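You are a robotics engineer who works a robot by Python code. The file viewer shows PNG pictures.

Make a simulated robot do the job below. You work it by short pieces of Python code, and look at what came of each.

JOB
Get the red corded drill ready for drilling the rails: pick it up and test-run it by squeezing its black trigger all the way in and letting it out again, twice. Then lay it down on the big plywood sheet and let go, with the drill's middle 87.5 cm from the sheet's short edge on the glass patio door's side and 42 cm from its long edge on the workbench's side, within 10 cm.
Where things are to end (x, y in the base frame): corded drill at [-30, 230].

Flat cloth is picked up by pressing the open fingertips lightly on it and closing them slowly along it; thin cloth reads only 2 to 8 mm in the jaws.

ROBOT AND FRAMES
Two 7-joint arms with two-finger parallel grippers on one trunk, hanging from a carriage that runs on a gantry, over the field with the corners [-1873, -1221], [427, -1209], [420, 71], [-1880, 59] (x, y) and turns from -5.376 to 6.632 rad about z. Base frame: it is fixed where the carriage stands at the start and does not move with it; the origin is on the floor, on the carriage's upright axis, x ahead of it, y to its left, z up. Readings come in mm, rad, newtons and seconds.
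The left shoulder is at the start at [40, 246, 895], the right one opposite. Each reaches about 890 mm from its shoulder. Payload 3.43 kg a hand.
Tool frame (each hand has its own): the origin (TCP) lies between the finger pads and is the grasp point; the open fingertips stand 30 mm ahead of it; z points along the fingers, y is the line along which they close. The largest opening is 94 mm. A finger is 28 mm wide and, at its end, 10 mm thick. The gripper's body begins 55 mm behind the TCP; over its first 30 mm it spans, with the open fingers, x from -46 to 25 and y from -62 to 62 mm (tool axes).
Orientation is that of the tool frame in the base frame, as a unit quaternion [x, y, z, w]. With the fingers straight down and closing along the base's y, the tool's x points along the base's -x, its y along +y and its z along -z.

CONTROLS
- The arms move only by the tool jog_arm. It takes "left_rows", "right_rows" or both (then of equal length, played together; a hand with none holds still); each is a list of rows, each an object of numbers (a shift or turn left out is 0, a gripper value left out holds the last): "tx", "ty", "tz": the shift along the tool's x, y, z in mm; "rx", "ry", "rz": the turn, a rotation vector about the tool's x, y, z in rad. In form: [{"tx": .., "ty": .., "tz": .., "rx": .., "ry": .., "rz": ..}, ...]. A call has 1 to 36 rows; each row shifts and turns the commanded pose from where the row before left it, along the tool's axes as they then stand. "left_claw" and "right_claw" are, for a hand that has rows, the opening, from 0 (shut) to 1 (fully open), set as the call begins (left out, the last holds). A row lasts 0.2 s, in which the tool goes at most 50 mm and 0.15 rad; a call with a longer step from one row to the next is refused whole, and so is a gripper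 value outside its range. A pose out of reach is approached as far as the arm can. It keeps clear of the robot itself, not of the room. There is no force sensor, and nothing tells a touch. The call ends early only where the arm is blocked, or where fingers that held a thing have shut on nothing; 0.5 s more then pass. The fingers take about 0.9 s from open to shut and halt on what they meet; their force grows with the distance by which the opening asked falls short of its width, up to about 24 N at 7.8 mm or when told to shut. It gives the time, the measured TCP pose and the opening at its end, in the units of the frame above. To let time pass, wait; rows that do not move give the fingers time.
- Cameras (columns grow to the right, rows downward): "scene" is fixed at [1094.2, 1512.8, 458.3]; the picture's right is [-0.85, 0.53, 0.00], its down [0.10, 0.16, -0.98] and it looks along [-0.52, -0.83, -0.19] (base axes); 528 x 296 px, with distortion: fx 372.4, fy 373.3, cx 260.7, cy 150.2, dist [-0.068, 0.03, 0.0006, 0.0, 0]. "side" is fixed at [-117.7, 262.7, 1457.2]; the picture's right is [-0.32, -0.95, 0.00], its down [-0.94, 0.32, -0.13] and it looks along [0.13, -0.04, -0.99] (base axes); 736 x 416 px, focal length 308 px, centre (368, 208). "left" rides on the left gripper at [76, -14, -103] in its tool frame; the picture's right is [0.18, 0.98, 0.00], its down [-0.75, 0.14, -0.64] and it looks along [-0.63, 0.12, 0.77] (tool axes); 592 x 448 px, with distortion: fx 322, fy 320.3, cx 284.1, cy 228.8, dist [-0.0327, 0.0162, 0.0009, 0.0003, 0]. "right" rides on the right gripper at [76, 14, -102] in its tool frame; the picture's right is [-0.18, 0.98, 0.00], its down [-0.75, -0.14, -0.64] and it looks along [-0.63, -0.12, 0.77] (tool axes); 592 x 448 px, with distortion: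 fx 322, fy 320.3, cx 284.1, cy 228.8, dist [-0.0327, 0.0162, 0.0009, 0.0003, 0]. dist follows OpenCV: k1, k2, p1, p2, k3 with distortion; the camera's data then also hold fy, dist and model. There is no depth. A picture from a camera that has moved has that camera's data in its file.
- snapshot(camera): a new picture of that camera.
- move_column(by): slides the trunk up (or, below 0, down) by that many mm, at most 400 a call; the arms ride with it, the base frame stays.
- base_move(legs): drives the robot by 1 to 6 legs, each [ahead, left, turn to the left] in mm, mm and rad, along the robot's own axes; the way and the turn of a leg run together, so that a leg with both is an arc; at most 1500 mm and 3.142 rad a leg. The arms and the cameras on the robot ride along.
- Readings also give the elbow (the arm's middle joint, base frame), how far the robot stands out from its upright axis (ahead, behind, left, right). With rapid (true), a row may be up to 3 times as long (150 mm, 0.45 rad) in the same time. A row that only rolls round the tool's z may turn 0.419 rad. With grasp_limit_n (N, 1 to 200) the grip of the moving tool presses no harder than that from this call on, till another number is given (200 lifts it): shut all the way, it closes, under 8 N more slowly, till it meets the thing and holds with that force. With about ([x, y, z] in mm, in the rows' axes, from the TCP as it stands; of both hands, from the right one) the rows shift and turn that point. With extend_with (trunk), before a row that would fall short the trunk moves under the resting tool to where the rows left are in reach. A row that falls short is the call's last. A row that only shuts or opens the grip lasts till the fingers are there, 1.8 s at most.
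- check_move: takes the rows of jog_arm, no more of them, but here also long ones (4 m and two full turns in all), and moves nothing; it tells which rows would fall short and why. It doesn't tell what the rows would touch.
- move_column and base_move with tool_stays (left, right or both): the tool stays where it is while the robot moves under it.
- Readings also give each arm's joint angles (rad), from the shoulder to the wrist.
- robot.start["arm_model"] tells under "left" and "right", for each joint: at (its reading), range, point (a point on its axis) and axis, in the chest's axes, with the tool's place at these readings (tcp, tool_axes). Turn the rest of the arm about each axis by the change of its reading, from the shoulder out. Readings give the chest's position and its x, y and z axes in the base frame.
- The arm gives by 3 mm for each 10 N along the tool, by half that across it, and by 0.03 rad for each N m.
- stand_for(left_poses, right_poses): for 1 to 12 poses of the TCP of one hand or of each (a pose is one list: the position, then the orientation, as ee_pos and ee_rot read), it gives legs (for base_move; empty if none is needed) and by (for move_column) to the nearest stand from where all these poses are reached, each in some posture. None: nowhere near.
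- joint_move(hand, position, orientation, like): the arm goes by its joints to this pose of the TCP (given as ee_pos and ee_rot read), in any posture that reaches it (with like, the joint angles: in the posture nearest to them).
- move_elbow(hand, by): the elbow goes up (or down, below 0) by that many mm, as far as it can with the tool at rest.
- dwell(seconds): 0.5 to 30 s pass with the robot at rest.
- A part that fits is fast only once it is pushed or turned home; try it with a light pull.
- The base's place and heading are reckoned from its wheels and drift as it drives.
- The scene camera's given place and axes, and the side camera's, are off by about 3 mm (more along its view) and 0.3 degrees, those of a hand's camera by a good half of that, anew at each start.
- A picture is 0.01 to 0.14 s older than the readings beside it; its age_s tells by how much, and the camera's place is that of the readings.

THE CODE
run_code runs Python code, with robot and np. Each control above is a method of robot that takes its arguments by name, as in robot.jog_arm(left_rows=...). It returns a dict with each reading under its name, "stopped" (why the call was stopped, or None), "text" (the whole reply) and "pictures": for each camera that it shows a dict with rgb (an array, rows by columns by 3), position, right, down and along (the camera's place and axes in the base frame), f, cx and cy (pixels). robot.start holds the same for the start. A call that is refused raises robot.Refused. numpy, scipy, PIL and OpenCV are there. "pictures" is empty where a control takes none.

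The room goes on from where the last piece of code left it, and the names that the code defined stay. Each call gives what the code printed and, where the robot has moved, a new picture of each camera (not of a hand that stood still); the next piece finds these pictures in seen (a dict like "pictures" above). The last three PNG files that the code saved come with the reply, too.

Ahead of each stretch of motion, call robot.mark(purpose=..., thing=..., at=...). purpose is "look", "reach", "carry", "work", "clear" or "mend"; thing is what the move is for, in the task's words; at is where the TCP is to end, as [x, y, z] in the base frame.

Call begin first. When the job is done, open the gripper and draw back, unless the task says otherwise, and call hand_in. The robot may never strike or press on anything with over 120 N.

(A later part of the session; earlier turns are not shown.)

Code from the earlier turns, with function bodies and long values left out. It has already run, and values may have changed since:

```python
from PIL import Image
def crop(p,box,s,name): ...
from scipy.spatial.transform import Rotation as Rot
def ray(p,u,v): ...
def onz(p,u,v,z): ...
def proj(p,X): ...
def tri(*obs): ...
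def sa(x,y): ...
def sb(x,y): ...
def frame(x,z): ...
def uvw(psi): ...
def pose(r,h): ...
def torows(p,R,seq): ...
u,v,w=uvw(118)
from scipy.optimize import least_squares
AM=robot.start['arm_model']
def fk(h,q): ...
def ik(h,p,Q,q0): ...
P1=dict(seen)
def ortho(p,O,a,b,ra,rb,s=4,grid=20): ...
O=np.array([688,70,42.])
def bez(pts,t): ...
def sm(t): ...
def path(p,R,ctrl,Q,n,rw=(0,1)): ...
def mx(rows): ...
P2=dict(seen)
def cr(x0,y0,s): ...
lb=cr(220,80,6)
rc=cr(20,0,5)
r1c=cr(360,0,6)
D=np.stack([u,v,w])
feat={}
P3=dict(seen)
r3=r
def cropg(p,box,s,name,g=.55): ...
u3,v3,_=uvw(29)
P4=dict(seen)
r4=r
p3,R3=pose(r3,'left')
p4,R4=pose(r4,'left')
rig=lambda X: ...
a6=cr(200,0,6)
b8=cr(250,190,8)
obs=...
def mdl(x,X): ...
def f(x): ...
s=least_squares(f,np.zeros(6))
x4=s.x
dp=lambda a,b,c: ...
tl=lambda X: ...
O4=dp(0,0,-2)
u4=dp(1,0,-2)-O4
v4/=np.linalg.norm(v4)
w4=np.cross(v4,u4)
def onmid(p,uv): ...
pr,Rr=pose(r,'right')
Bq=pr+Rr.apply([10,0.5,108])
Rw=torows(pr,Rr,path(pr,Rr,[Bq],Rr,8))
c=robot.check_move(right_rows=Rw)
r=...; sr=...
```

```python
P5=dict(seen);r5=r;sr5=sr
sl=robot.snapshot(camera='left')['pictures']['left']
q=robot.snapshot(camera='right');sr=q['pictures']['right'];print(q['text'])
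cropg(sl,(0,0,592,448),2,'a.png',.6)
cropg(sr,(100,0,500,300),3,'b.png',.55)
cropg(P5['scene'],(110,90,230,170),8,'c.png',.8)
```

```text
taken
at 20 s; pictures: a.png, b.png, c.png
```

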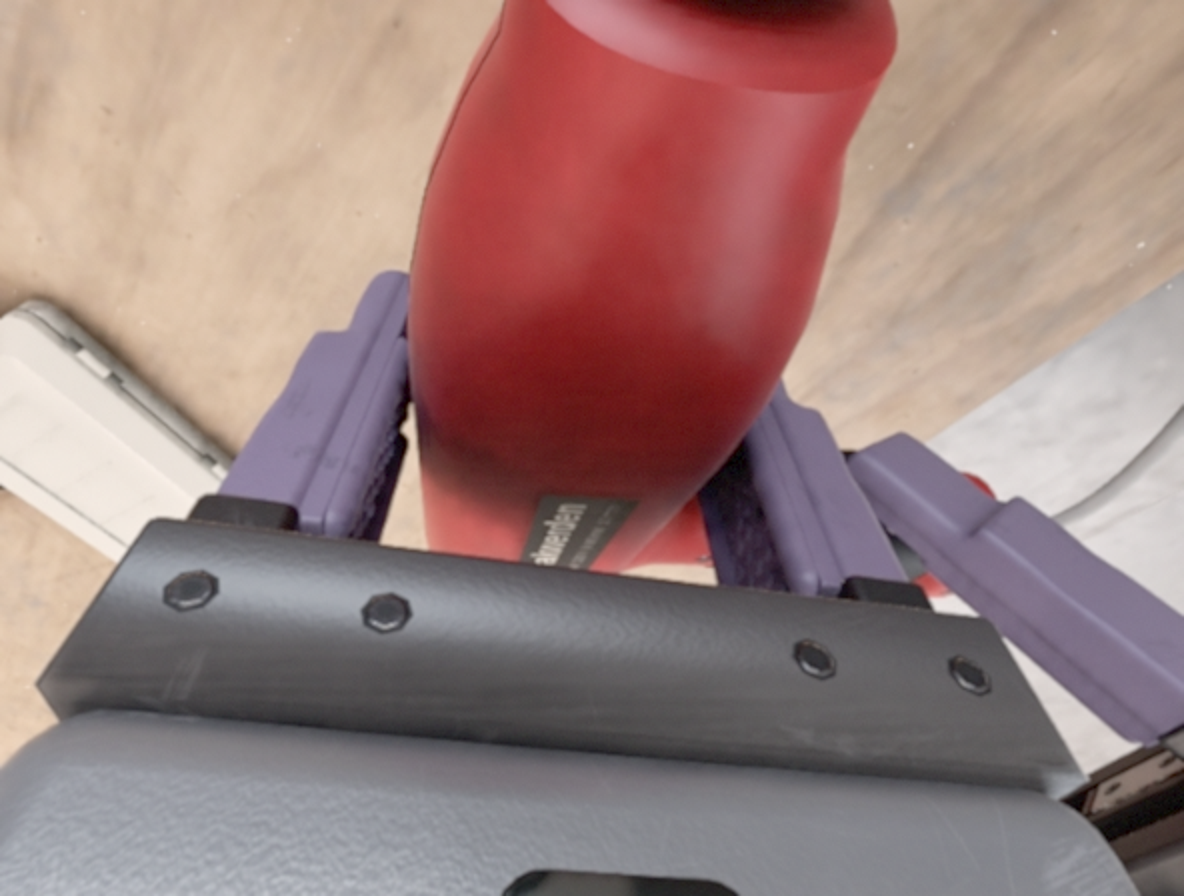

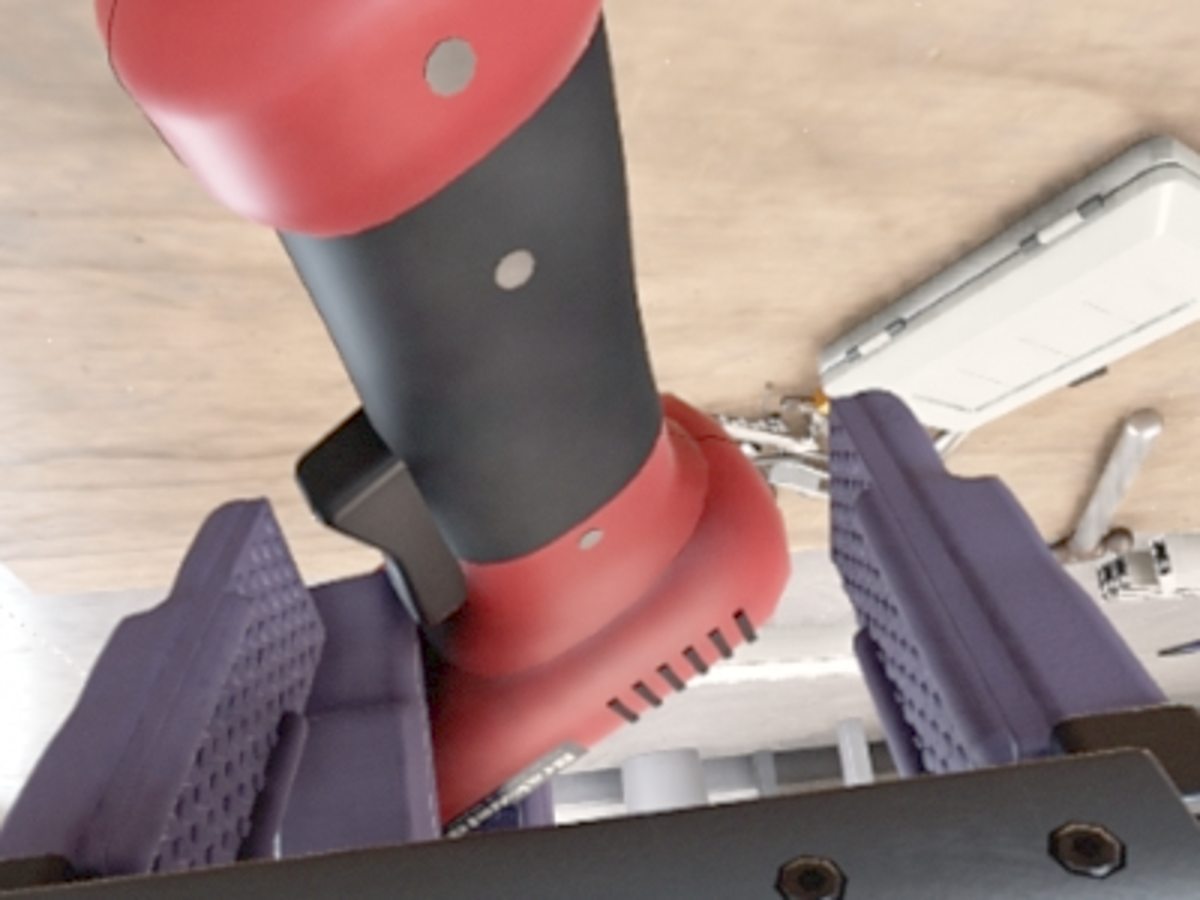

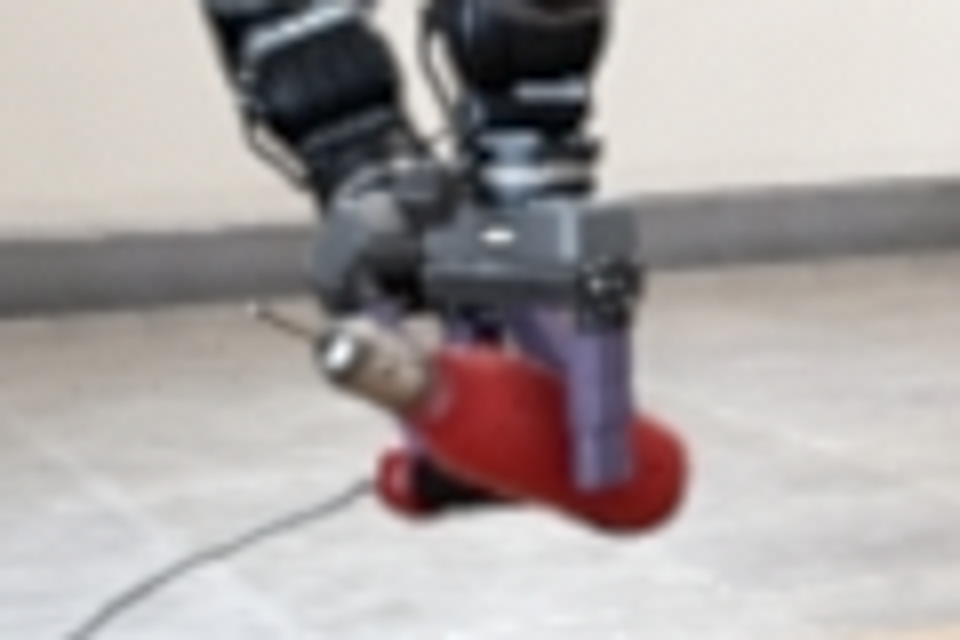

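```python
b3=cr(100,0,3);a2=cr(0,0,2)
obs=[('screw2',sr,b3(450,66)),('screw1',sr,b3(514,269)),('screw0',sr,b3(590,539)),('trigtip',sr,b3(320,521)),('trigmid',sr,b3(383,552)),('trigtop',sr,b3(425,630)),('lab_rb',sr,b3(568,741)),
     ('lab_ft',sl,a2(540,495)),('lab_fb',sl,a2(639,502))]
s=least_squares(f,np.zeros(6));x5=s.x;print(x5[:3],np.degrees(x5[3:]),s.fun)
pr,Rr=pose(r,'right')
for n in ['screw0','screw1','screw2','trigtip','trigmid','trigtop']: print(n,mdl(x5,feat[n]),tl(mdl(x5,feat[n])))
dp=lambda a,b,c:mdl(x5,O+a*u+b*v+c*w)
for n,a in dict(tipbot=(68.5,80,-16),back50=(11,50,-6),back65=(9,65,-7),back80=(6.5,80,-8),ctr65=(32,65,-7),ctr80=(29,80,-8),axis=(93,-3,-2)).items(): print(n,dp(*a),tl(dp(*a)))
print(proj(P5['scene'],mdl(x5,feat['bit'])),cr(110,90,8)(250,308))
print(np.degrees((Rot.from_rotvec(x5[3:])*Rot.from_rotvec(x4[3:]).inv()).as_rotvec())@np.stack([u3,v3,w]).T)
```

```text
[-3.7  0.2 -7.5] [ 13.1 -17.4   1.3] [-1.8 -3.3  2.9  2.   3.3 -3.5 -2.   2.2  1.7  4.1 -0.9  2.5  2.3  3.3
  1.5 -1.3 -1.8 -3.1 -1.1  0.1 -2.2  6.8 -9.1  0.7]
screw0 [594.2  81.2 189.6] [-11.    6.7  43.4]
screw1 [617.5  21.3 181.5] [43.4  5.3  8.5]
screw2 [628.7  -5.3 179.5] [66.9  4.  -8.4]
trigtip [642.6  72.1 190.8] [  7.4 -35.6  26.4]
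trigmid [630.8  86.1 192.6] [ -6.9 -29.3  36. ]
trigtop [623.7 112.7 199. ] [-32.1 -31.8  48.7]
tipbot [646.5  76.2 177.7] [ 13.9 -40.7  38.1]
back50 [581.9  73.2 166.7] [ 6.2 21.1 58.9]
back65 [588.3  59.7 164.2] [19.2 19.7 51.3]
back80 [594.3  45.9 161.6] [32.4 18.8 43.7]
ctr65 [606.8  70.2 173. ] [10.8 -1.3 46.9]
ctr80 [612.4  56.2 170.1] [24.2 -1.8 39.4]
axis [619.3 155.2 204.3] [-67.3 -42.2  71.2]
[[142.9 131.3]] (140.8125, 128.0625)
[ 2.3 20.2  0.5]
at 20 s; pictures: none, as the robot has not moved
```

```python
sr4=P4['right'];sl5=sl;sr5=sr
OB={0:[],3:[],4:[],5:[]}
OB[0]=[('lab_ft',P2['left'],lb(360,80)),('lab_ft',P2['right'],rc(1068,226)),('lab_fb',P2['left'],lb(520,106)),('lab_fb',P2['right'],rc(1007,246)),
('lab_rb',P2['left'],lb(417,550)),('lab_rb',P2['right'],rc(886,73)),('trigtip',P2['left'],lb(1003,503)),('trigtip',P2['right'],rc(570,85)),('trigtip',P1['right'],r1c(759,232)),
('trigmid',P2['left'],lb(862,502)),('trigmid',P2['right'],rc(632,54)),('trigmid',P1['right'],r1c(715,135)),('trigtop',P2['left'],lb(675,410)),('trigtop',P2['right'],rc(772,45)),
('screw0',P2['left'],lb(682,737)),('screw0',P1['right'],r1c(504,210)),('screw1',P1['right'],r1c(566,595)),('screw1',P1['left'],(13,28)),('screw1',P2['right'],rc(246,-2)),
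('screw2',P1['right'],r1c(605,736)),('screw2',P1['left'],(34,65)),('screw2',P2['right'],rc(105,37)),
('vf',P2['left'],lb(413,645)),('vf',P2['right'],rc(838,17)),('vr',P2['left'],lb(364,860)),('vr',P1['right'],r1c(331,56))]
a4=cr(140,110,4);b5=cr(60,0,5)
OB[3]=[('lab_ft',P3['left'],a4(544,416)),('lab_fb',P3['left'],a4(753,437))]
OB[4]=[('screw2',sr4,a6(486,192)),('screw1',sr4,a6(536,415)),('screw0',sr4,a6(587,794)),('trigtip',sr4,a6(214,640)),('trigmid',sr4,a6(290,725)),('trigtop',sr4,a6(316,840)),('lab_rb',sr4,a6(480,1084)),('bit',sr4,(94,204)),('vf',sr4,a6(560,1045)),('vr',sr4,a6(778,986)),
     ('lab_ft',P4['left'],b8(216,203)),('lab_fb',P4['left'],b8(630,245))]
OB[5]=obs+[('vf',sr5,b3(613,702)),('vr',sr5,b3(739,612)),('bit',P5['scene'],(140.8,128))]
names=['lab_ft','lab_fb','lab_rb','trigtip','trigmid','trigtop','screw0','screw1','screw2','vf','vr','bit']
feat['vf']=O+52*u+8*v+29*w;feat['vr']=O+20*u+8*v+29*w
F0=np.array([feat[n] for n in names])
cams=[P1['right'],P1['left'],P2['left'],P2['right'],sr4,P4['left'],sr5,sl5,P5['scene']]
isR=lambda p:any(p is c for c in [P1['right'],P2['right'],sr4,sr5]);isS=lambda p:p is P5['scene']
def adj(p,c):
    Q=np.stack([p['right'],p['down'],p['along']],1);Q2=Q@Rot.from_rotvec(c[3:]).as_matrix()
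    return {**p,'position':p['position']+Q@c[:3],'right':Q2[:,0],'down':Q2[:,1],'along':Q2[:,2]}
def fb(z):
    F=F0+z[:36].reshape(12,3);xs={4:z[36:42],5:z[42:48]};t=z[48];cR=z[49:55];cL=z[55:61];res=[]
    for k in (0,4,5):
        for n,p,uv in OB[k]:
            X=F[names.index(n)]
            if k==5 and n.startswith('trig'): X=X-t*u
            if k: X=mdl(xs[k],X)
            res.append(proj(p if isS(p) else adj(p,cR if isR(p) else cL),X)[0]-uv)
    return np.concatenate(res+[.15*z[:36],.5*cR[:3],300*cR[3:],.5*cL[:3],300*cL[3:]])
z0=np.zeros(61);z0[36:42]=x4;z0[42:48]=x5
s=least_squares(fb,z0);z=s.x;print(np.abs(s.fun).max(),np.sqrt((s.fun**2).mean()))
F=F0+z[:36].reshape(12,3);x4=z[36:42];x5=z[42:48];cR=z[49:55];cL=z[55:61]
print('trigger in',z[48],'x4',x4[:3],np.degrees(x4[3:]),'x5',x5[:3],np.degrees(x5[3:]),cR[:3],np.degrees(cR[3:]),cL[:3],np.degrees(cL[3:]))
pl,Rl=pose(r,'left');tL=lambda X:Rl.inv().apply(X-pl)
for n,X in zip(names,F): print(n,D@(X-O),'L4',tL(mdl(x4,X)),'L5',tL(mdl(x5,X)),'R',tl(mdl(x5,X)))
for uu in (79,93,107,120): print(uu,tL(mdl(x4,O+uu*u-3*v-2*w)),tL(mdl(x5,O+uu*u-3*v-2*w)))
cropg(sr5,(180,120,300,260),8,'a.png',.4)
```

```text
1.742829630791407 0.4031731538308035
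trigger in 1.8410560472422746 x4 [-1.4  1.1 -0. ] [ 2.2 -0.5  0.4] x5 [-3.1  1.  -5.9] [ 14.3 -19.1   0.3] [ 0.2  1.2 -3.5] [ 0.   0.1 -0. ] [ 0.4 -1.2  0.2] [ 0.  -0.   0.1]
lab_ft [114.8  -9.2  27.6] L4 [ 21.2  -6.9 -27.8] L5 [  7.6  -6.5 -28.1] R [-96.1 -49.9  45.9]
lab_fb [115.2   6.5  27.4] L4 [ 21.8   8.8 -27.3] L5 [  8.4   9.2 -27.4] R [-83.7 -53.1  36.8]
lab_rb [66.   6.2 28.1] L4 [-27.4   9.1 -26.5] L5 [-36.8   9.   -8.1] R [-66.2  -8.4  47.8]
trigtip [69.6 81.5 -2.4] L4 [-22.   83.7   5.4] L5 [-19.5  82.8  21.6] R [  7.  -36.9  26.7]
trigmid [67.7 63.8 -1.5] L4 [-24.1  66.    4.2] L5 [-22.   65.1  20.8] R [ -6.8 -31.7  36.8]
trigtop [75.6 36.5  0.5] L4 [-16.6  38.7   1.4] L5 [-16.2  37.9  14.5] R [-32.3 -33.3  49.3]
screw0 [35.5 47.9 11.2] L4 [-56.9  50.8  -7.7] L5 [-56.9  50.   21.6] R [-13.7   5.1  43.7]
screw1 [ 22.3 112.5   8.5] L4 [-69.2 115.5  -3.3] L5 [-66.4 114.4  32.3] R [43.7  4.6 11. ]
screw2 [ 18.2 140.9  10.5] L4 [-73.1 144.   -4.5] L5 [-70.3 142.9  33.4] R [66.8  4.2 -6.1]
vf [52.8  8.3 26.8] L4 [-40.6  11.4 -24.8] L5 [-48.3  11.2  -1.5] R [-59.    2.6  50.6]
vr [19.9  8.9 26.2] L4 [-73.5  12.3 -23.1] L5 [-78.2  11.8  12.4] R [-46.2  31.9  58.3]
bit [284.7   1.4  -2.7] L4 [192.    1.2  -2.6] L5 [175.5   2.1 -68.8] R [-135.4 -216.9   24.1]
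79 [-13.6  -0.9   3. ] [-13.   -1.7  13.7]
93 [ 0.4 -1.   2.5] [-0.2 -1.7  8. ]
107 [14.4 -1.2  2.1] [12.6 -1.8  2.3]
120 [27.3 -1.3  1.7] [24.5 -1.8 -2.9]
at 20 s; pictures: a.png
```

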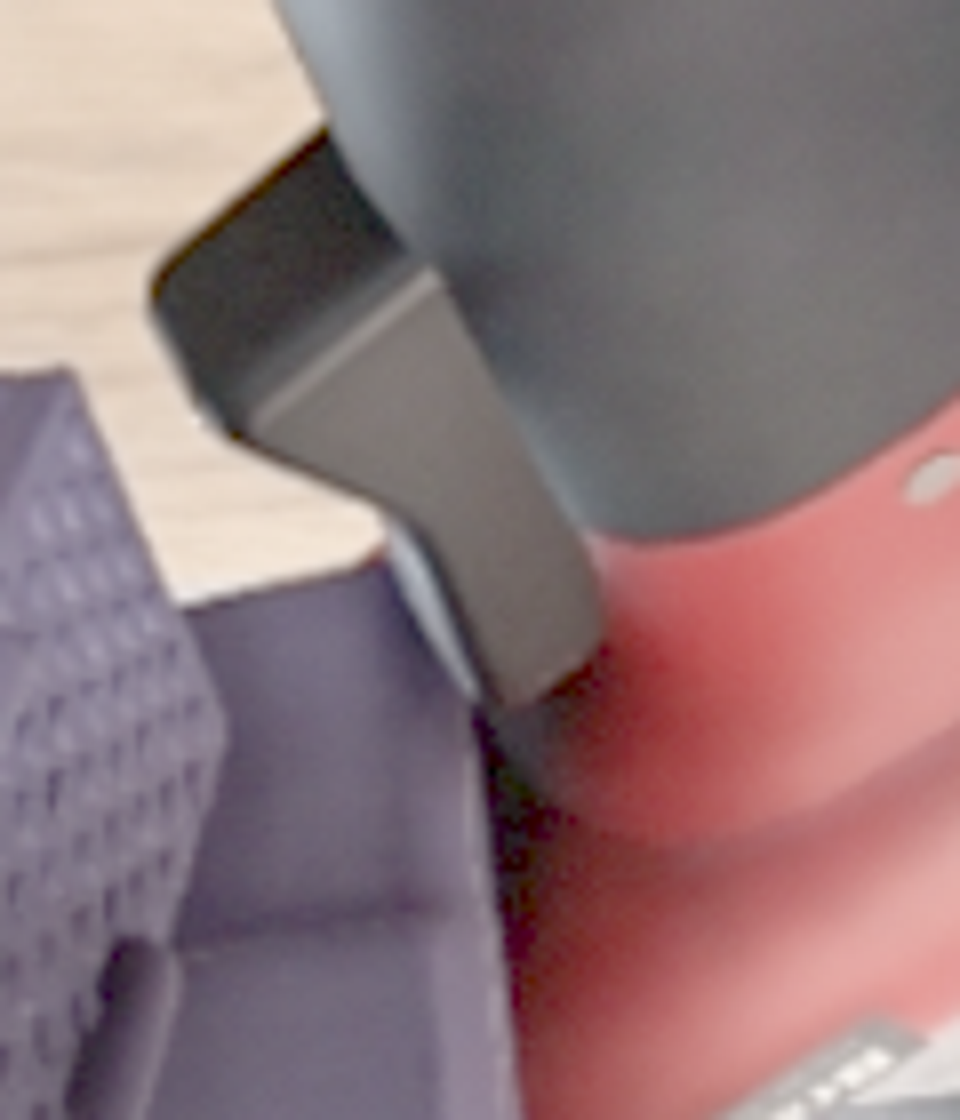

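```python
pl,Rl=pose(r,'left');pr,Rr=pose(r,'right')
piv=pl+Rl.apply([13.5,0,2]);ax=Rl.apply([0,1,0])
dR=Rot.from_rotvec(x5[3:])*Rot.from_rotvec(x4[3:]).inv()
pr_al=p4+x5[:3]+dR.apply(pr-p4-x4[:3]);Rr_al=dR*Rr
print(np.degrees(dR.as_rotvec())@ax,pr_al,piv+dR.apply(pr-piv))
def plan(pitch,yaw,sh,n):
    Ls=[];Rs=[]
    for i in range(1,n+1):
        t=sm(i/n);k=sm(i/n)
        Q=Rot.from_rotvec([0,0,np.radians(yaw)*t])*Rot.from_rotvec(ax*np.radians(pitch)*t);c=piv+np.array(sh)*t
        Ls.append((c+Q.apply(pl-piv),Q*Rl))
        dk=Rot.from_rotvec(dR.as_rotvec()*k)
        a=piv+dk.apply(pr-piv)+k*(pr_al-piv-dR.apply(pr-piv))
        Rs.append((c+Q.apply(a-piv),Q*dk*Rr))
    return Ls,Rs
ch=np.array(r['chest position']);np.set_printoptions(precision=2)
for yaw,sh in [(0,(0,0,110)),(-15,(0,-20,110)),(-29,(0,-30,110)),(-29,(30,-40,140)),(-45,(20,-40,130))]:
    Ls,Rs=plan(46,yaw,sh,18)
    p_,Q_=Ls[-1];pv=p_+Q_.apply([13.5,0,2]);E=Rot.from_rotvec(Q_.apply([0,np.radians(24),0]))
    ql=np.array(r['left_joint angles']);qr=np.array(r['right_joint angles'])
    for a in Ls[2::3]: ql,e=ik('left',a[0]-ch,a[1],ql)
    ql2,e2=ik('left',pv+E.apply(p_-pv)-ch,E*Q_,ql)
    for a in Rs[2::3]: qr,e3=ik('right',a[0]-ch,a[1],qr)
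    print(yaw,sh,'\n ',ql,round(e,1),'\n ',ql2,round(e2,1),'\n ',qr,round(e3,1))
    ex=[(pv+Rot.from_rotvec(E.as_rotvec()*k/4).apply(p_-pv),Rot.from_rotvec(E.as_rotvec()*k/4)*Q_) for k in range(1,5)]
    print(robot.check_move(left_rows=torows(pl,Rl,Ls+ex),right_rows=torows(pr,Rr,Rs+[Rs[-1]]*4))['text'])
```

```text
22.107612442018617 [614.   51.6 185.5] [615.8  51.9 186.1]
0 (0, 0, 110) 
  [ 0.9   0.41 -2.57  1.86  0.28 -1.72 -0.56] 0.0 
  [ 0.76  0.25 -2.57  1.58 -0.   -2.01 -0.25] 11.5 
  [-0.    0.08 -0.92  0.88 -0.35  0.55 -1.39] 0.0
every row is in reach
-15 (0, -20, 110) 
  [ 0.95  0.33 -2.57  1.88 -0.4  -1.68 -0.06] 0.0 
  [ 0.76  0.22 -2.57  1.58 -0.49 -2.01  0.09] 9.8 
  [-0.2   0.08 -0.85  0.99 -0.1   0.57 -1.36] 0.0
every row is in reach
-29 (0, -30, 110) 
  [ 0.36  0.65 -2.16  1.76  1.47 -0.85 -2.38] 0.0 
  [-0.09  0.55 -1.63  1.42  1.47 -0.2  -2.44] 0.0 
  [-0.33 -0.02 -0.81  0.96  0.14  0.66 -1.34] 0.0
every row is in reach
-29 (30, -40, 140) 
  [ 0.42  0.67 -2.11  1.87  1.47 -0.9  -2.48] 0.0 
  [-0.02  0.58 -1.65  1.57  1.47 -0.27 -2.54] 0.0 
  [-0.35  0.05 -0.8   1.16  0.11  0.53 -1.33] 0.0
every row is in reach
-45 (20, -40, 130) 
  [ 0.4   0.84 -2.06  1.9   1.11 -0.66 -2.41] 0.0 
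  [ 0.25  0.67 -2.07  1.54  1.46 -0.27 -2.39] 0.0 
  [-0.43 -0.16 -0.74  0.95  0.38  0.74 -1.3 ] 0.0
every row is in reach
at 20 s; pictures: scene, side
```

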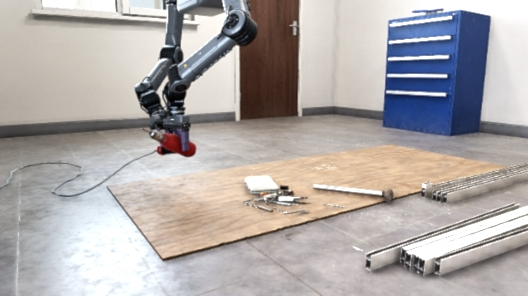

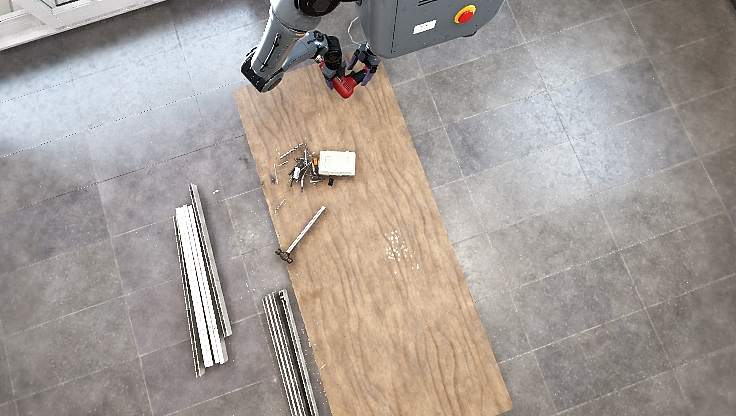

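```python
def ik2(h,p,Q,q0):
    lo,hi=np.array(AM[h]['range']).T;mid=(lo+hi)/2;hw=(hi-lo)/2
    def f(q):
        a,A,_=fk(h,q);return np.r_[a-p,300*(A.inv()*Q).as_rotvec(),1.5*(q-q0),3*((q-mid)/hw)**3]
    s=least_squares(f,np.clip(q0,lo+1e-3,hi-1e-3),bounds=(lo,hi),max_nfev=30);return s.x,np.linalg.norm(s.fun[:6])
for yaw,sh in [(-20,(90,-50,130)),(-29,(80,-60,120)),(-29,(120,-70,130)),(-29,(120,-40,130)),(-40,(120,-90,130))]:
    Ls,Rs=plan(46,yaw,sh,18)
    p_,Q_=Ls[-1];pv=p_+Q_.apply([13.5,0,2]);E=Rot.from_rotvec(Q_.apply([0,np.radians(24),0]))
    ql=np.array(r['left_joint angles']);qr=np.array(r['right_joint angles'])
    for a in Ls[5::6]: ql,e=ik2('left',a[0]-ch,a[1],ql)
    ql2,e2=ik2('left',pv+E.apply(p_-pv)-ch,E*Q_,ql)
    for a in Rs[5::6]: qr,e3=ik2('right',a[0]-ch,a[1],qr)
    print(yaw,sh,'\n ',ql,round(e,1),'\n ',ql2,round(e2,1),'\n ',qr,round(e3,1))
    ex=[(pv+Rot.from_rotvec(E.as_rotvec()*k/4).apply(p_-pv),Rot.from_rotvec(E.as_rotvec()*k/4)*Q_) for k in range(1,5)]
    print(robot.check_move(left_rows=torows(pl,Rl,Ls+ex),right_rows=torows(pr,Rr,Rs+[Rs[-1]]*4))['text'])
```

```text
-20 (90, -50, 130) 
  [ 0.26  0.61 -1.71  1.76  1.29 -0.94 -2.48] 0.3 
  [-0.19  0.4  -1.17  1.49  1.24 -0.17 -2.65] 0.0 
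  [-0.06  0.17 -1.01  1.07  0.16  0.48 -1.05] 0.0
every row is in reach
-29 (80, -60, 120) 
  [ 0.19  0.67 -1.64  1.78  1.1  -0.81 -2.47] 0.1 
  [-0.15  0.48 -1.27  1.49  1.17 -0.14 -2.59] 0.0 
  [-0.15  0.11 -1.01  1.02  0.35  0.52 -1.02] 0.0
every row is in reach
-29 (120, -70, 130) 
  [ 0.38  0.66 -1.77  1.77  1.03 -0.93 -2.33] 0.1 
  [-0.02  0.48 -1.36  1.48  1.18 -0.25 -2.57] 0.0 
  [-0.09  0.13 -0.98  1.06  0.31  0.47 -1.  ] 0.0
every row is in reach
-29 (120, -40, 130) 
  [ 0.33  0.74 -1.69  1.8   0.96 -0.87 -2.3 ] 0.1 
  [-0.03  0.55 -1.33  1.51  1.16 -0.24 -2.53] 0.0 
  [-0.07  0.06 -1.02  0.99  0.35  0.47 -0.99] 0.0
every row is in reach
-40 (120, -90, 130) 
  [ 0.4   0.71 -1.75  1.8   0.83 -0.82 -2.32] 0.0 
  [ 0.08  0.56 -1.49  1.51  1.09 -0.23 -2.52] 0.0 
  [-0.18  0.07 -0.97  1.04  0.52  0.48 -0.96] 0.0
every row is in reach
at 20 s; pictures: scene, side
```

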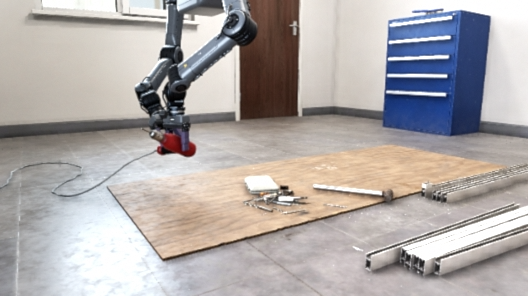

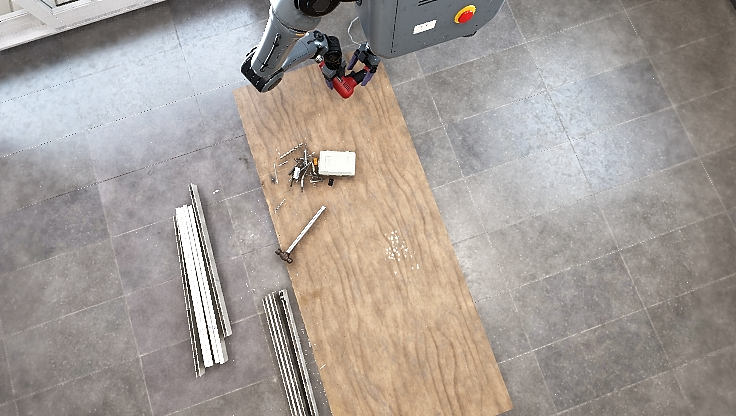

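```python
Ls,Rs=plan(46,-29,(110,-60,125),20)
L=torows(pl,Rl,Ls);Rw=torows(pr,Rr,Rs);print(mx(L),mx(Rw))
c=robot.check_move(left_rows=L,right_rows=Rw);print(c['text'])
p5,R5=pl,Rl
if 'every row' in c['text']:
    robot.mark(purpose='mend',thing='red corded drill',at=Ls[-1][0].tolist())
    r=robot.jog_arm(left_rows=L,right_rows=Rw,right_claw=1.0);print(r['text']);print(Ls[-1][0],Rs[-1][0])
    sr=robot.snapshot(camera='right')['pictures']['right'];sl=robot.snapshot(camera='left')['pictures']['left']
    cropg(sl,(0,0,592,448),2,'a.png',.6)
    cropg(sr,(100,0,500,300),3,'b.png',.55)
```

```text
(np.float64(12.582761905125928), np.float64(0.07140345727005036)) (np.float64(9.689065547909259), np.float64(0.09682656827510411))
every row is in reach
time: 24.8
left_ee_pos: [733.9, 101.5, 327.7]
left_ee_rot: [0.92, -0.003, 0.392, -0.006]
left_opening: 66.1
left_joint angles: [0.73, 0.585, -2.267, 1.754, 1.101, -1.096, -2.004]
left_elbow: [615.8, 354.9, 662.0]
right_ee_pos: [712.0, 14.2, 268.1]
right_ee_rot: [0.623, -0.449, 0.149, -0.623]
right_opening: 94.1
right_joint angles: [-0.192, 0.035, -0.726, 1.04, 0.031, 0.518, -1.265]
right_elbow: [394.1, -293.8, 556.1]
left joints allow a turn about the tool's z of: [1.222, -6.283]
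right joints allow a turn about the tool's z of: [1.745, -3.142]
trunk travel left (down, up): [-48.0, 733.0]
robot x, y, heading: [395.6, -60.4, 0.0]
stands out: [369.0, 94.0, 496.0, 319.0]
chest position: [394.7, -56.9, 895.3]
chest axes: [[1.0, -0.0016, -0.0003], [0.0016, 1.0, -0.0002], [0.0003, 0.0002, 1.0]]
[732.09 101.29 328.6 ] [712.49  14.86 268.49]
at 25 s; pictures: scene, right, left, side, a.png, b.png
```

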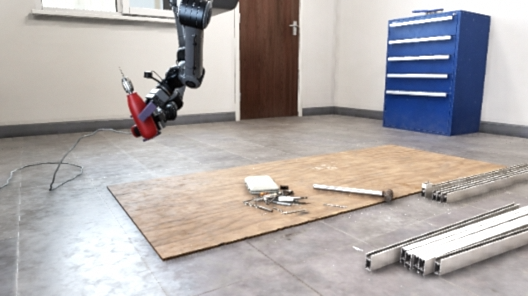

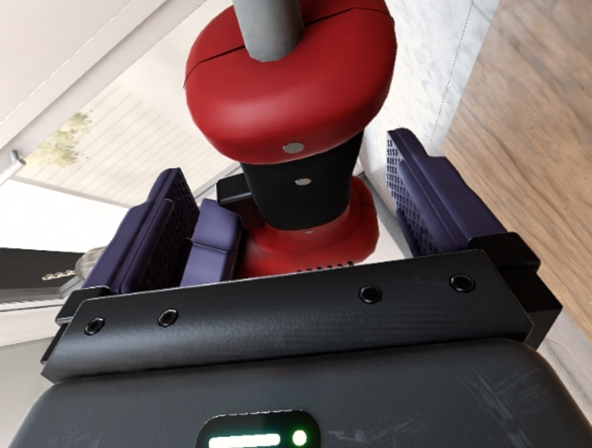

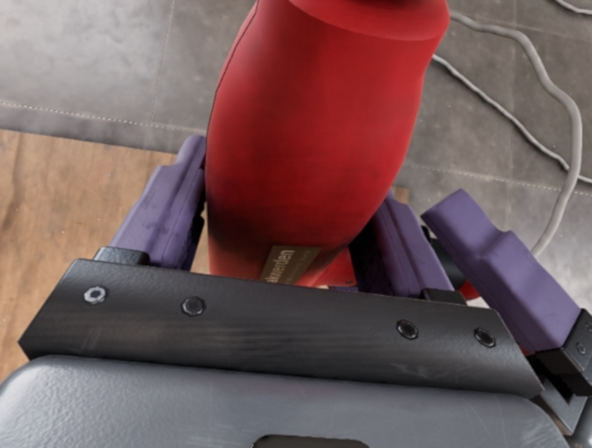

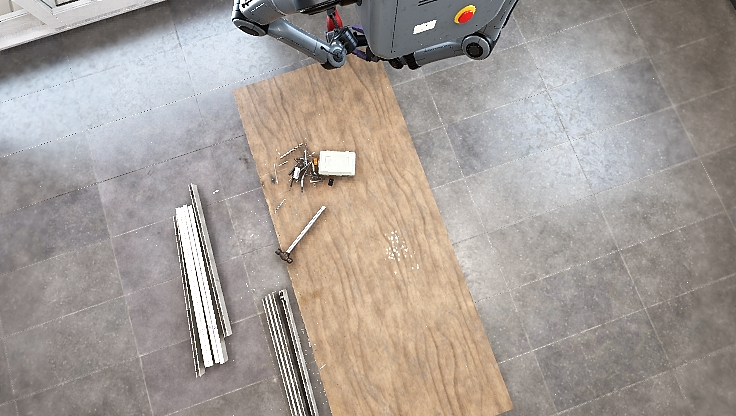

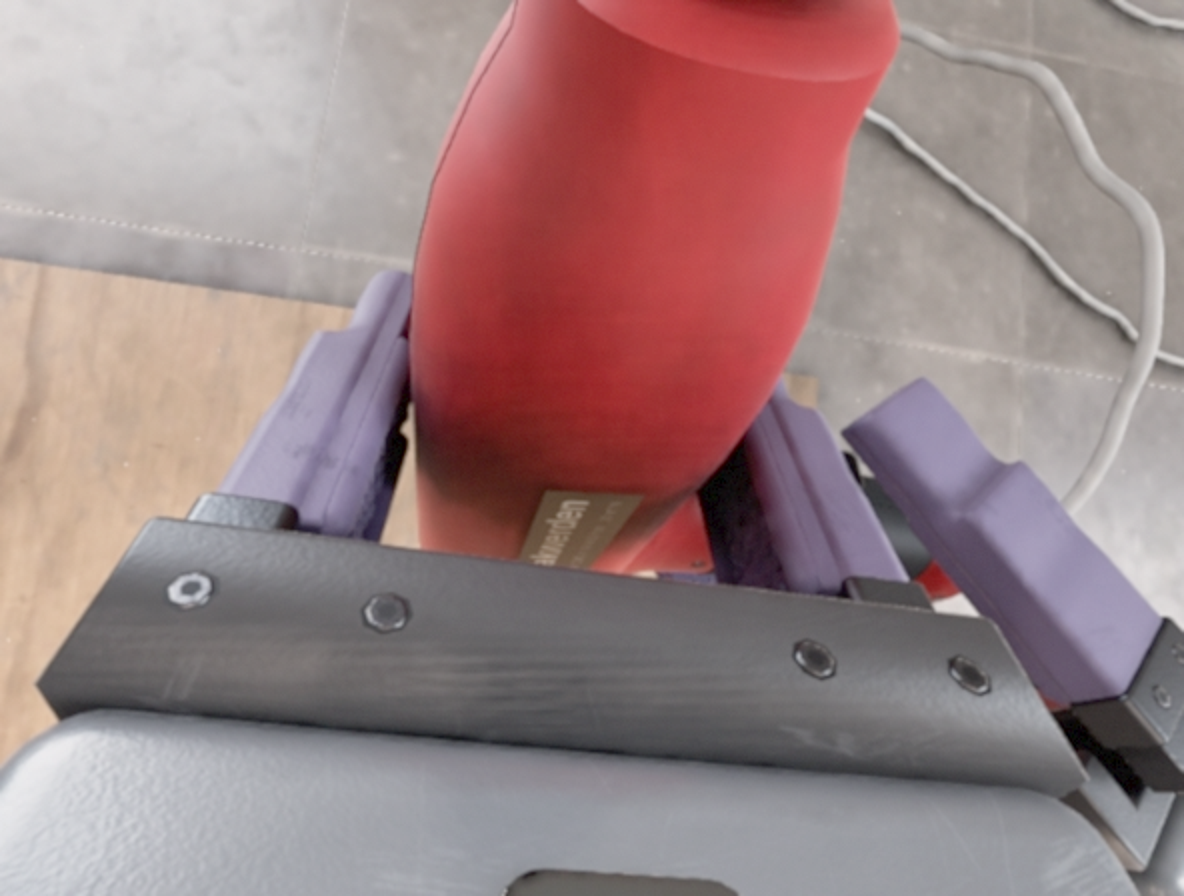

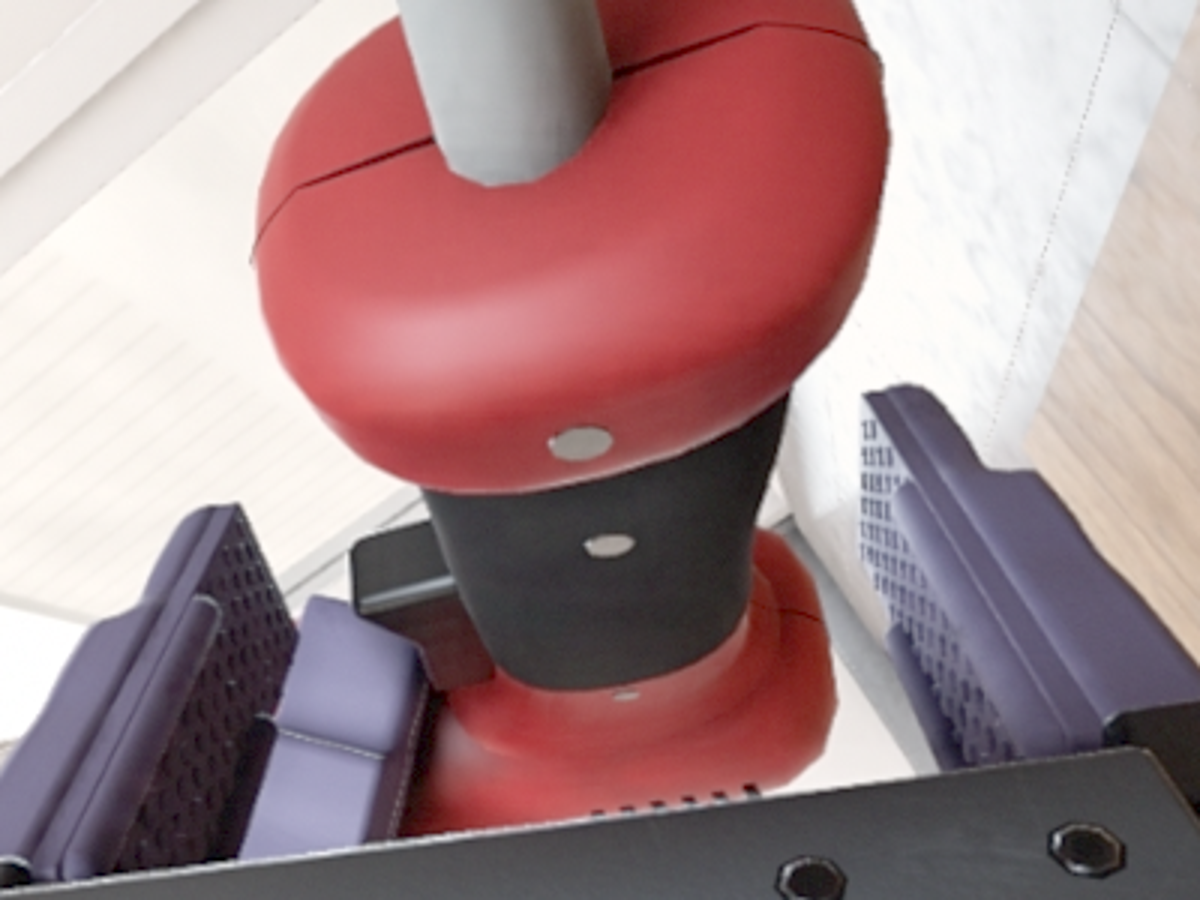

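```python
sr6,sl6,r6=sr,sl,r
FD={n:D@(X-O) for n,X in zip(names,F)}
Dm=np.stack([u,-v,w],1)  # right-handed drill axes: u,-v,w
def world(ps,a): return ps[0]+ps[1].apply([a[0],-a[1],a[2]])
def fitpose(ob,ps0,trig=True):
    def f(z):
        ps=(ps0[0]+z[:3],Rot.from_rotvec(z[3:6])*ps0[1]);res=[]
        for n,p,h,uv in ob:
            a=FD[n]-(np.array([z[6],0,0]) if n.startswith('trig') else 0)
            res.append(proj(adj(p,{'r':cR,'l':cL,'s':np.zeros(6)}[h]),world(ps,a))[0]-uv)
        return np.concatenate(res+[[.01*z[6]]])
    s=least_squares(f,np.zeros(7));z=s.x
    return (ps0[0]+z[:3],Rot.from_rotvec(z[3:6])*ps0[1]),z[6],s.fun
ps5=(mdl(x5,O),Rot.from_rotvec(x5[3:])*R4*R3.inv()*Rot.from_matrix(Dm))
pl,Rl=pose(r,'left');pr,Rr=pose(r,'right')
M=Rl*R5.inv();ps0=(pl+M.apply(ps5[0]-p5),M*ps5[1])
ob=[('screw2',sr,'r',b3(581,443)),('screw1',sr,'r',b3(610,545)),('screw0',sr,'r',b3(626,694)),('trigtip',sr,'r',b3(356,612)),('vr',sr,'r',b3(749,785)),('bit',sr,'r',(42,277)),('lab_ft',sl,'l',a2(544,489)),('lab_fb',sl,'l',a2(644,495)),('screw0',sl,'l',a2(697,565))]
ps6,t6,res=fitpose(ob,ps0);print(t6,res)
for n,a in {**FD,**dict(tipbot=(69.6,80,-16),back50=(11,50,-6),back65=(9,65,-7),back80=(6.5,80,-8),front80=(51,84,-8),piv=(107,-3,-2))}.items(): print(n,'R',tl(world(ps6,a)),'L',tL(world(ps6,a)))
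print((Rl.inv()*ps6[1]).as_matrix())
print(proj(adj(sr,cR),[pr+Rr.apply([14,47,30]),pr+Rr.apply([14,-47,30]),pr+Rr.apply([-14,-47,30])])*2)
```

```text
1.8342622308554837 [-0.55  0.04 -0.27  0.12 -0.41 -0.42 -0.32 -1.39  0.95 -0.89 -2.97 -1.45
  0.1   0.16 -2.35  1.4   0.28  1.38  0.02]
lab_ft R [-95.22 -61.05  50.5 ] L [  6.43  -5.42 -25.67]
lab_fb R [-82.99 -63.77  41.01] L [  6.79  10.28 -25.03]
lab_rb R [-77.37 -15.08  36.76] L [-38.79   9.08  -6.57]
trigtip R [ -0.59 -30.4   14.67] L [-23.88  83.34  23.12]
trigmid R [-14.68 -25.85  24.71] L [-25.93  65.59  22.3 ]
trigtop R [-38.03 -29.56  40.54] L [-19.34  38.57  16.32]
screw0 R [-30.66   8.6   22.01] L [-60.48  49.59  22.57]
screw1 R [ 22.73  11.89 -16.62] L [-71.73 113.81  32.74]
screw2 R [ 44.06  11.81 -35.98] L [-76.44 142.21  33.67]
vf R [-73.23  -2.37  35.4 ] L [-50.47  10.94  -0.17]
vr R [-68.22  30.1   32.93] L [-80.58  10.85  13.21]
bit R [ -89.87 -231.12   81.2 ] L [174.71   7.31 -63.31]
tipbot R [  6.67 -30.4   26.31] L [-18.58  81.33  35.61]
back50 R [-15.29  32.18  32.24] L [-76.36  50.63  47.94]
back65 R [-2.79 31.9  23.65] L [-77.86  65.54  50.25]
back80 R [ 9.77 32.12 15.02] L [-79.82  80.45  52.74]
front80 R [  7.19 -12.47  16.09] L [-38.84  85.27  35.63]
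piv R [-71.08 -54.75  69.27] L [10.7  -0.4   4.85]
[[ 0.92  0.   -0.39]
 [ 0.02 -1.    0.04]
 [-0.39 -0.04 -0.92]]
[[761.71 259.69]
 [352.3  328.99]
 [393.86 422.86]]
at 25 s; pictures: none, as the robot has not moved
```

```python
robot.mark(purpose='work',thing="drill's black trigger",at=(pr+Rr.apply([0,2.5,0])).tolist())
r=robot.jog_arm(right_rows=[{'ty':1.25},{'ty':1.25},{},{}],right_claw=0);print(r['text'])
sr=robot.snapshot(camera='right')['pictures']['right'];sl=robot.snapshot(camera='left')['pictures']['left']
cropg(sl,(0,0,592,448),2,'a.png',.6)
cropg(sr,(100,0,500,300),3,'b.png',.55)
```

```text
time: 26.7
left_ee_pos: [733.1, 101.6, 327.9]
left_ee_rot: [0.92, -0.001, 0.392, -0.002]
left_opening: 66.1
left_joint angles: [0.73, 0.59, -2.264, 1.759, 1.098, -1.091, -1.995]
left_elbow: [617.6, 358.5, 660.2]
right_ee_pos: [710.7, 14.5, 264.8]
right_ee_rot: [0.623, -0.449, 0.151, -0.623]
right_opening: 54.1
right_joint angles: [-0.187, 0.03, -0.728, 1.021, 0.033, 0.531, -1.264]
right_elbow: [395.9, -293.2, 555.6]
right joints allow a turn about the tool's z of: [1.745, -3.142]
trunk travel left (down, up): [-48.0, 733.0]
robot x, y, heading: [395.5, -60.4, 0.0]
stands out: [368.0, 94.0, 497.0, 318.0]
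chest position: [394.5, -56.9, 895.3]
chest axes: [[1.0, -0.0016, -0.0005], [0.0016, 1.0, -0.0002], [0.0005, 0.0002, 1.0]]
at 27 s; pictures: scene, right, side, a.png, b.png
```

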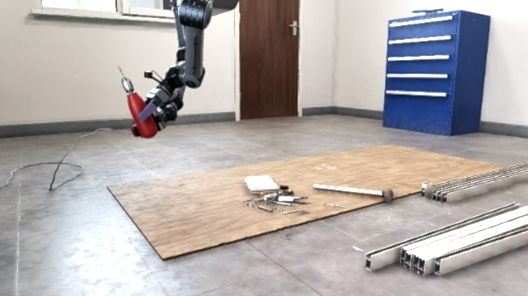

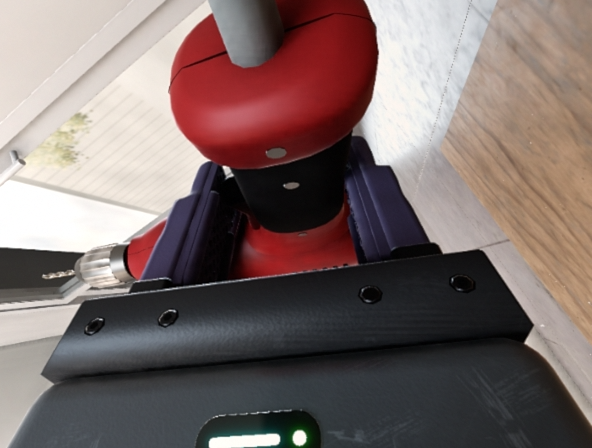

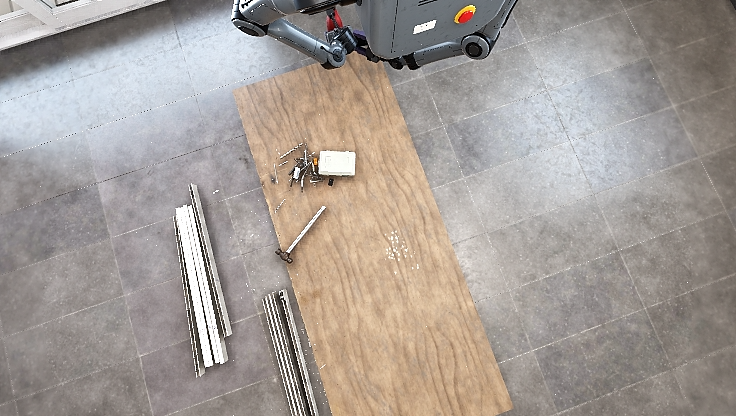

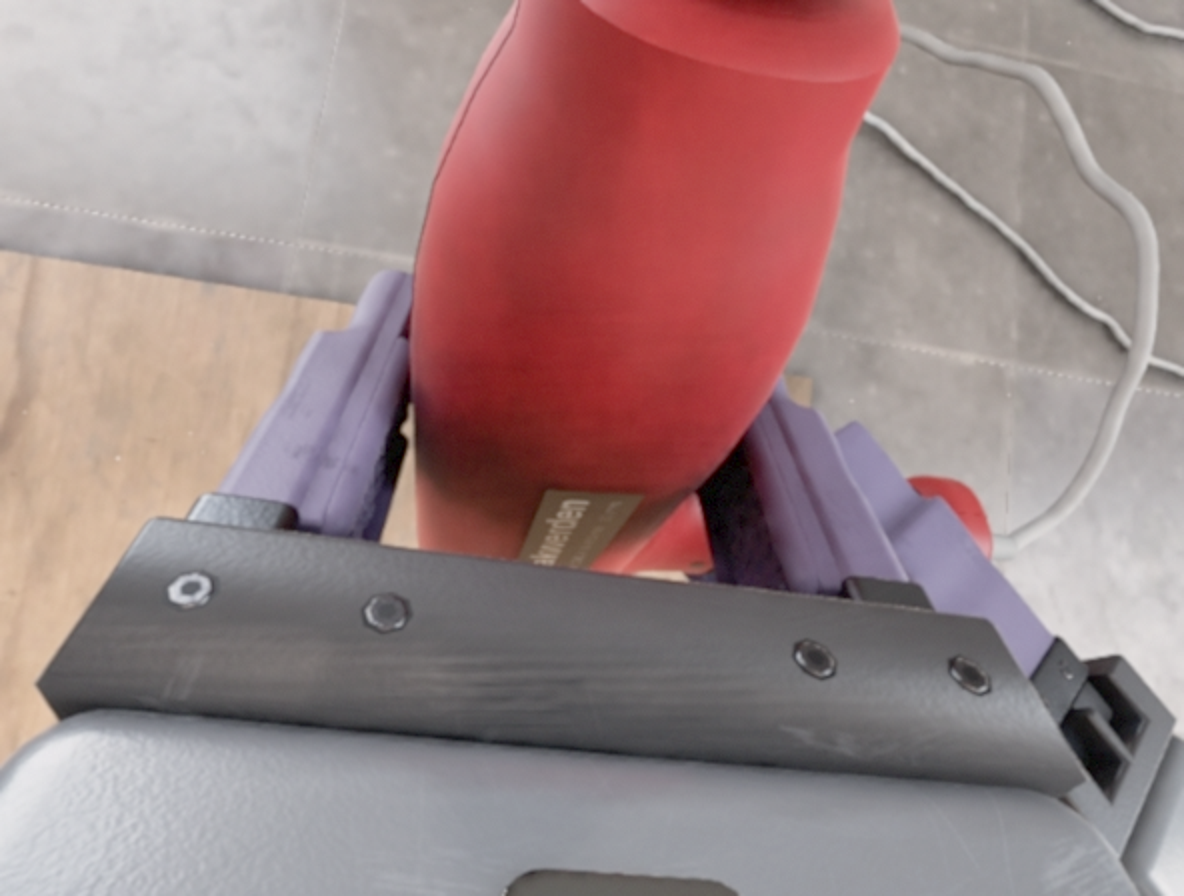

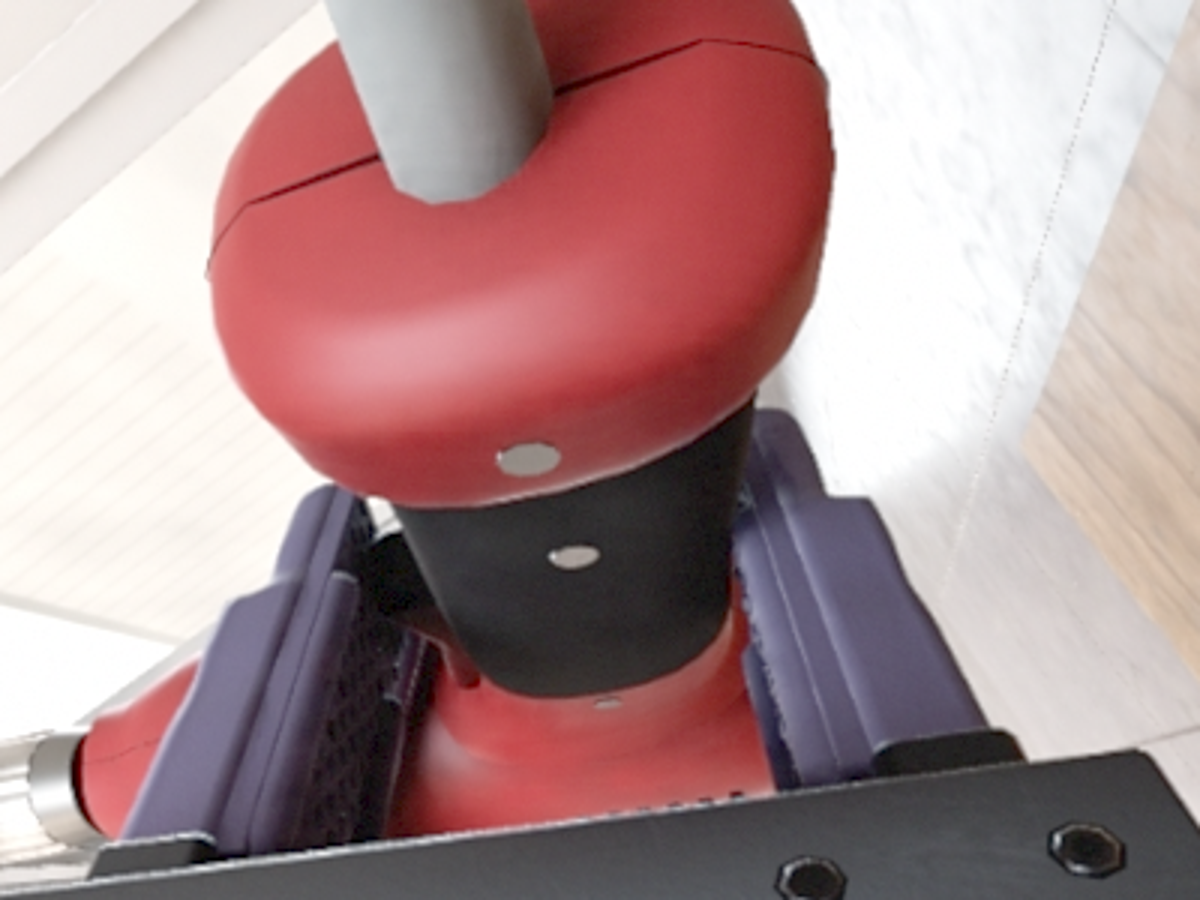

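```python
sr7,sl7,r7=sr,sl,r
def side_by(ps,box,s,name,g=.4):
    ims=[np.array(Image.fromarray((255*(p['rgb']/255.)**g).astype(np.uint8)).crop(box).resize(((box[2]-box[0])*s,(box[3]-box[1])*s),Image.BICUBIC)) for p in ps]
    Image.fromarray(np.concatenate(ims,1)).save(name)
side_by([sr6,sr7],(195,150,285,250),8,'a.png')
side_by([sr6,sr7,seen['right']],(30,230,140,300),5,'b.png',.9)
pl,Rl=pose(r,'left');pr,Rr=pose(r,'right')
ob=[('screw2',sr,'r',b3(528,459)),('screw1',sr,'r',b3(573,557)),('screw0',sr,'r',b3(607,703)),('bit',sr,'r',(42,276)),('lab_ft',sl,'l',a2(544,488)),('lab_fb',sl,'l',a2(645,494)),('screw0',sl,'l',a2(697,566))]
ps7,_,res=fitpose(ob,ps6);print(res)
for t in (0,6,8,10,12): print(t,[(proj(adj(sr,cR),world(ps7,FD[n]-[t,0,0]))[0]-[195,150]+.5)*8+[720,0] for n in ('trigtip','trigtop')])
print('piv',tL(world(ps7,(107,-3,-2))))
pv=pl+Rl.apply([12,0,3]);ax=Rl.apply([0,1,0])
ex=[(pv+Rot.from_rotvec(ax*np.radians(24)*sm(k/8)).apply(pl-pv),Rot.from_rotvec(ax*np.radians(24)*sm(k/8))*Rl) for k in range(1,9)]
print(robot.check_move(left_rows=torows(pl,Rl,ex))['text'])
```

```text
[-0.16  0.18 -0.14 -0.47 -0.84 -1.62 -1.82 -1.28  0.01  0.01 -1.7   1.18
  0.65  1.22  0.  ]
0 [array([832.1 , 443.88]), array([1073.26,  643.41])]
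6 [array([924.89, 423.27]), array([1147.18,  629.2 ])]
8 [array([956.3, 416.3]), array([1172.1 ,  624.41])]
10 [array([987.94, 409.28]), array([1197.17,  619.59])]
12 [array([1019.83,  402.21]), array([1222.38,  614.75])]
piv [12.31 -1.53  2.82]
every row is in reach
at 30 s; pictures: scene, side, a.png, b.png
```

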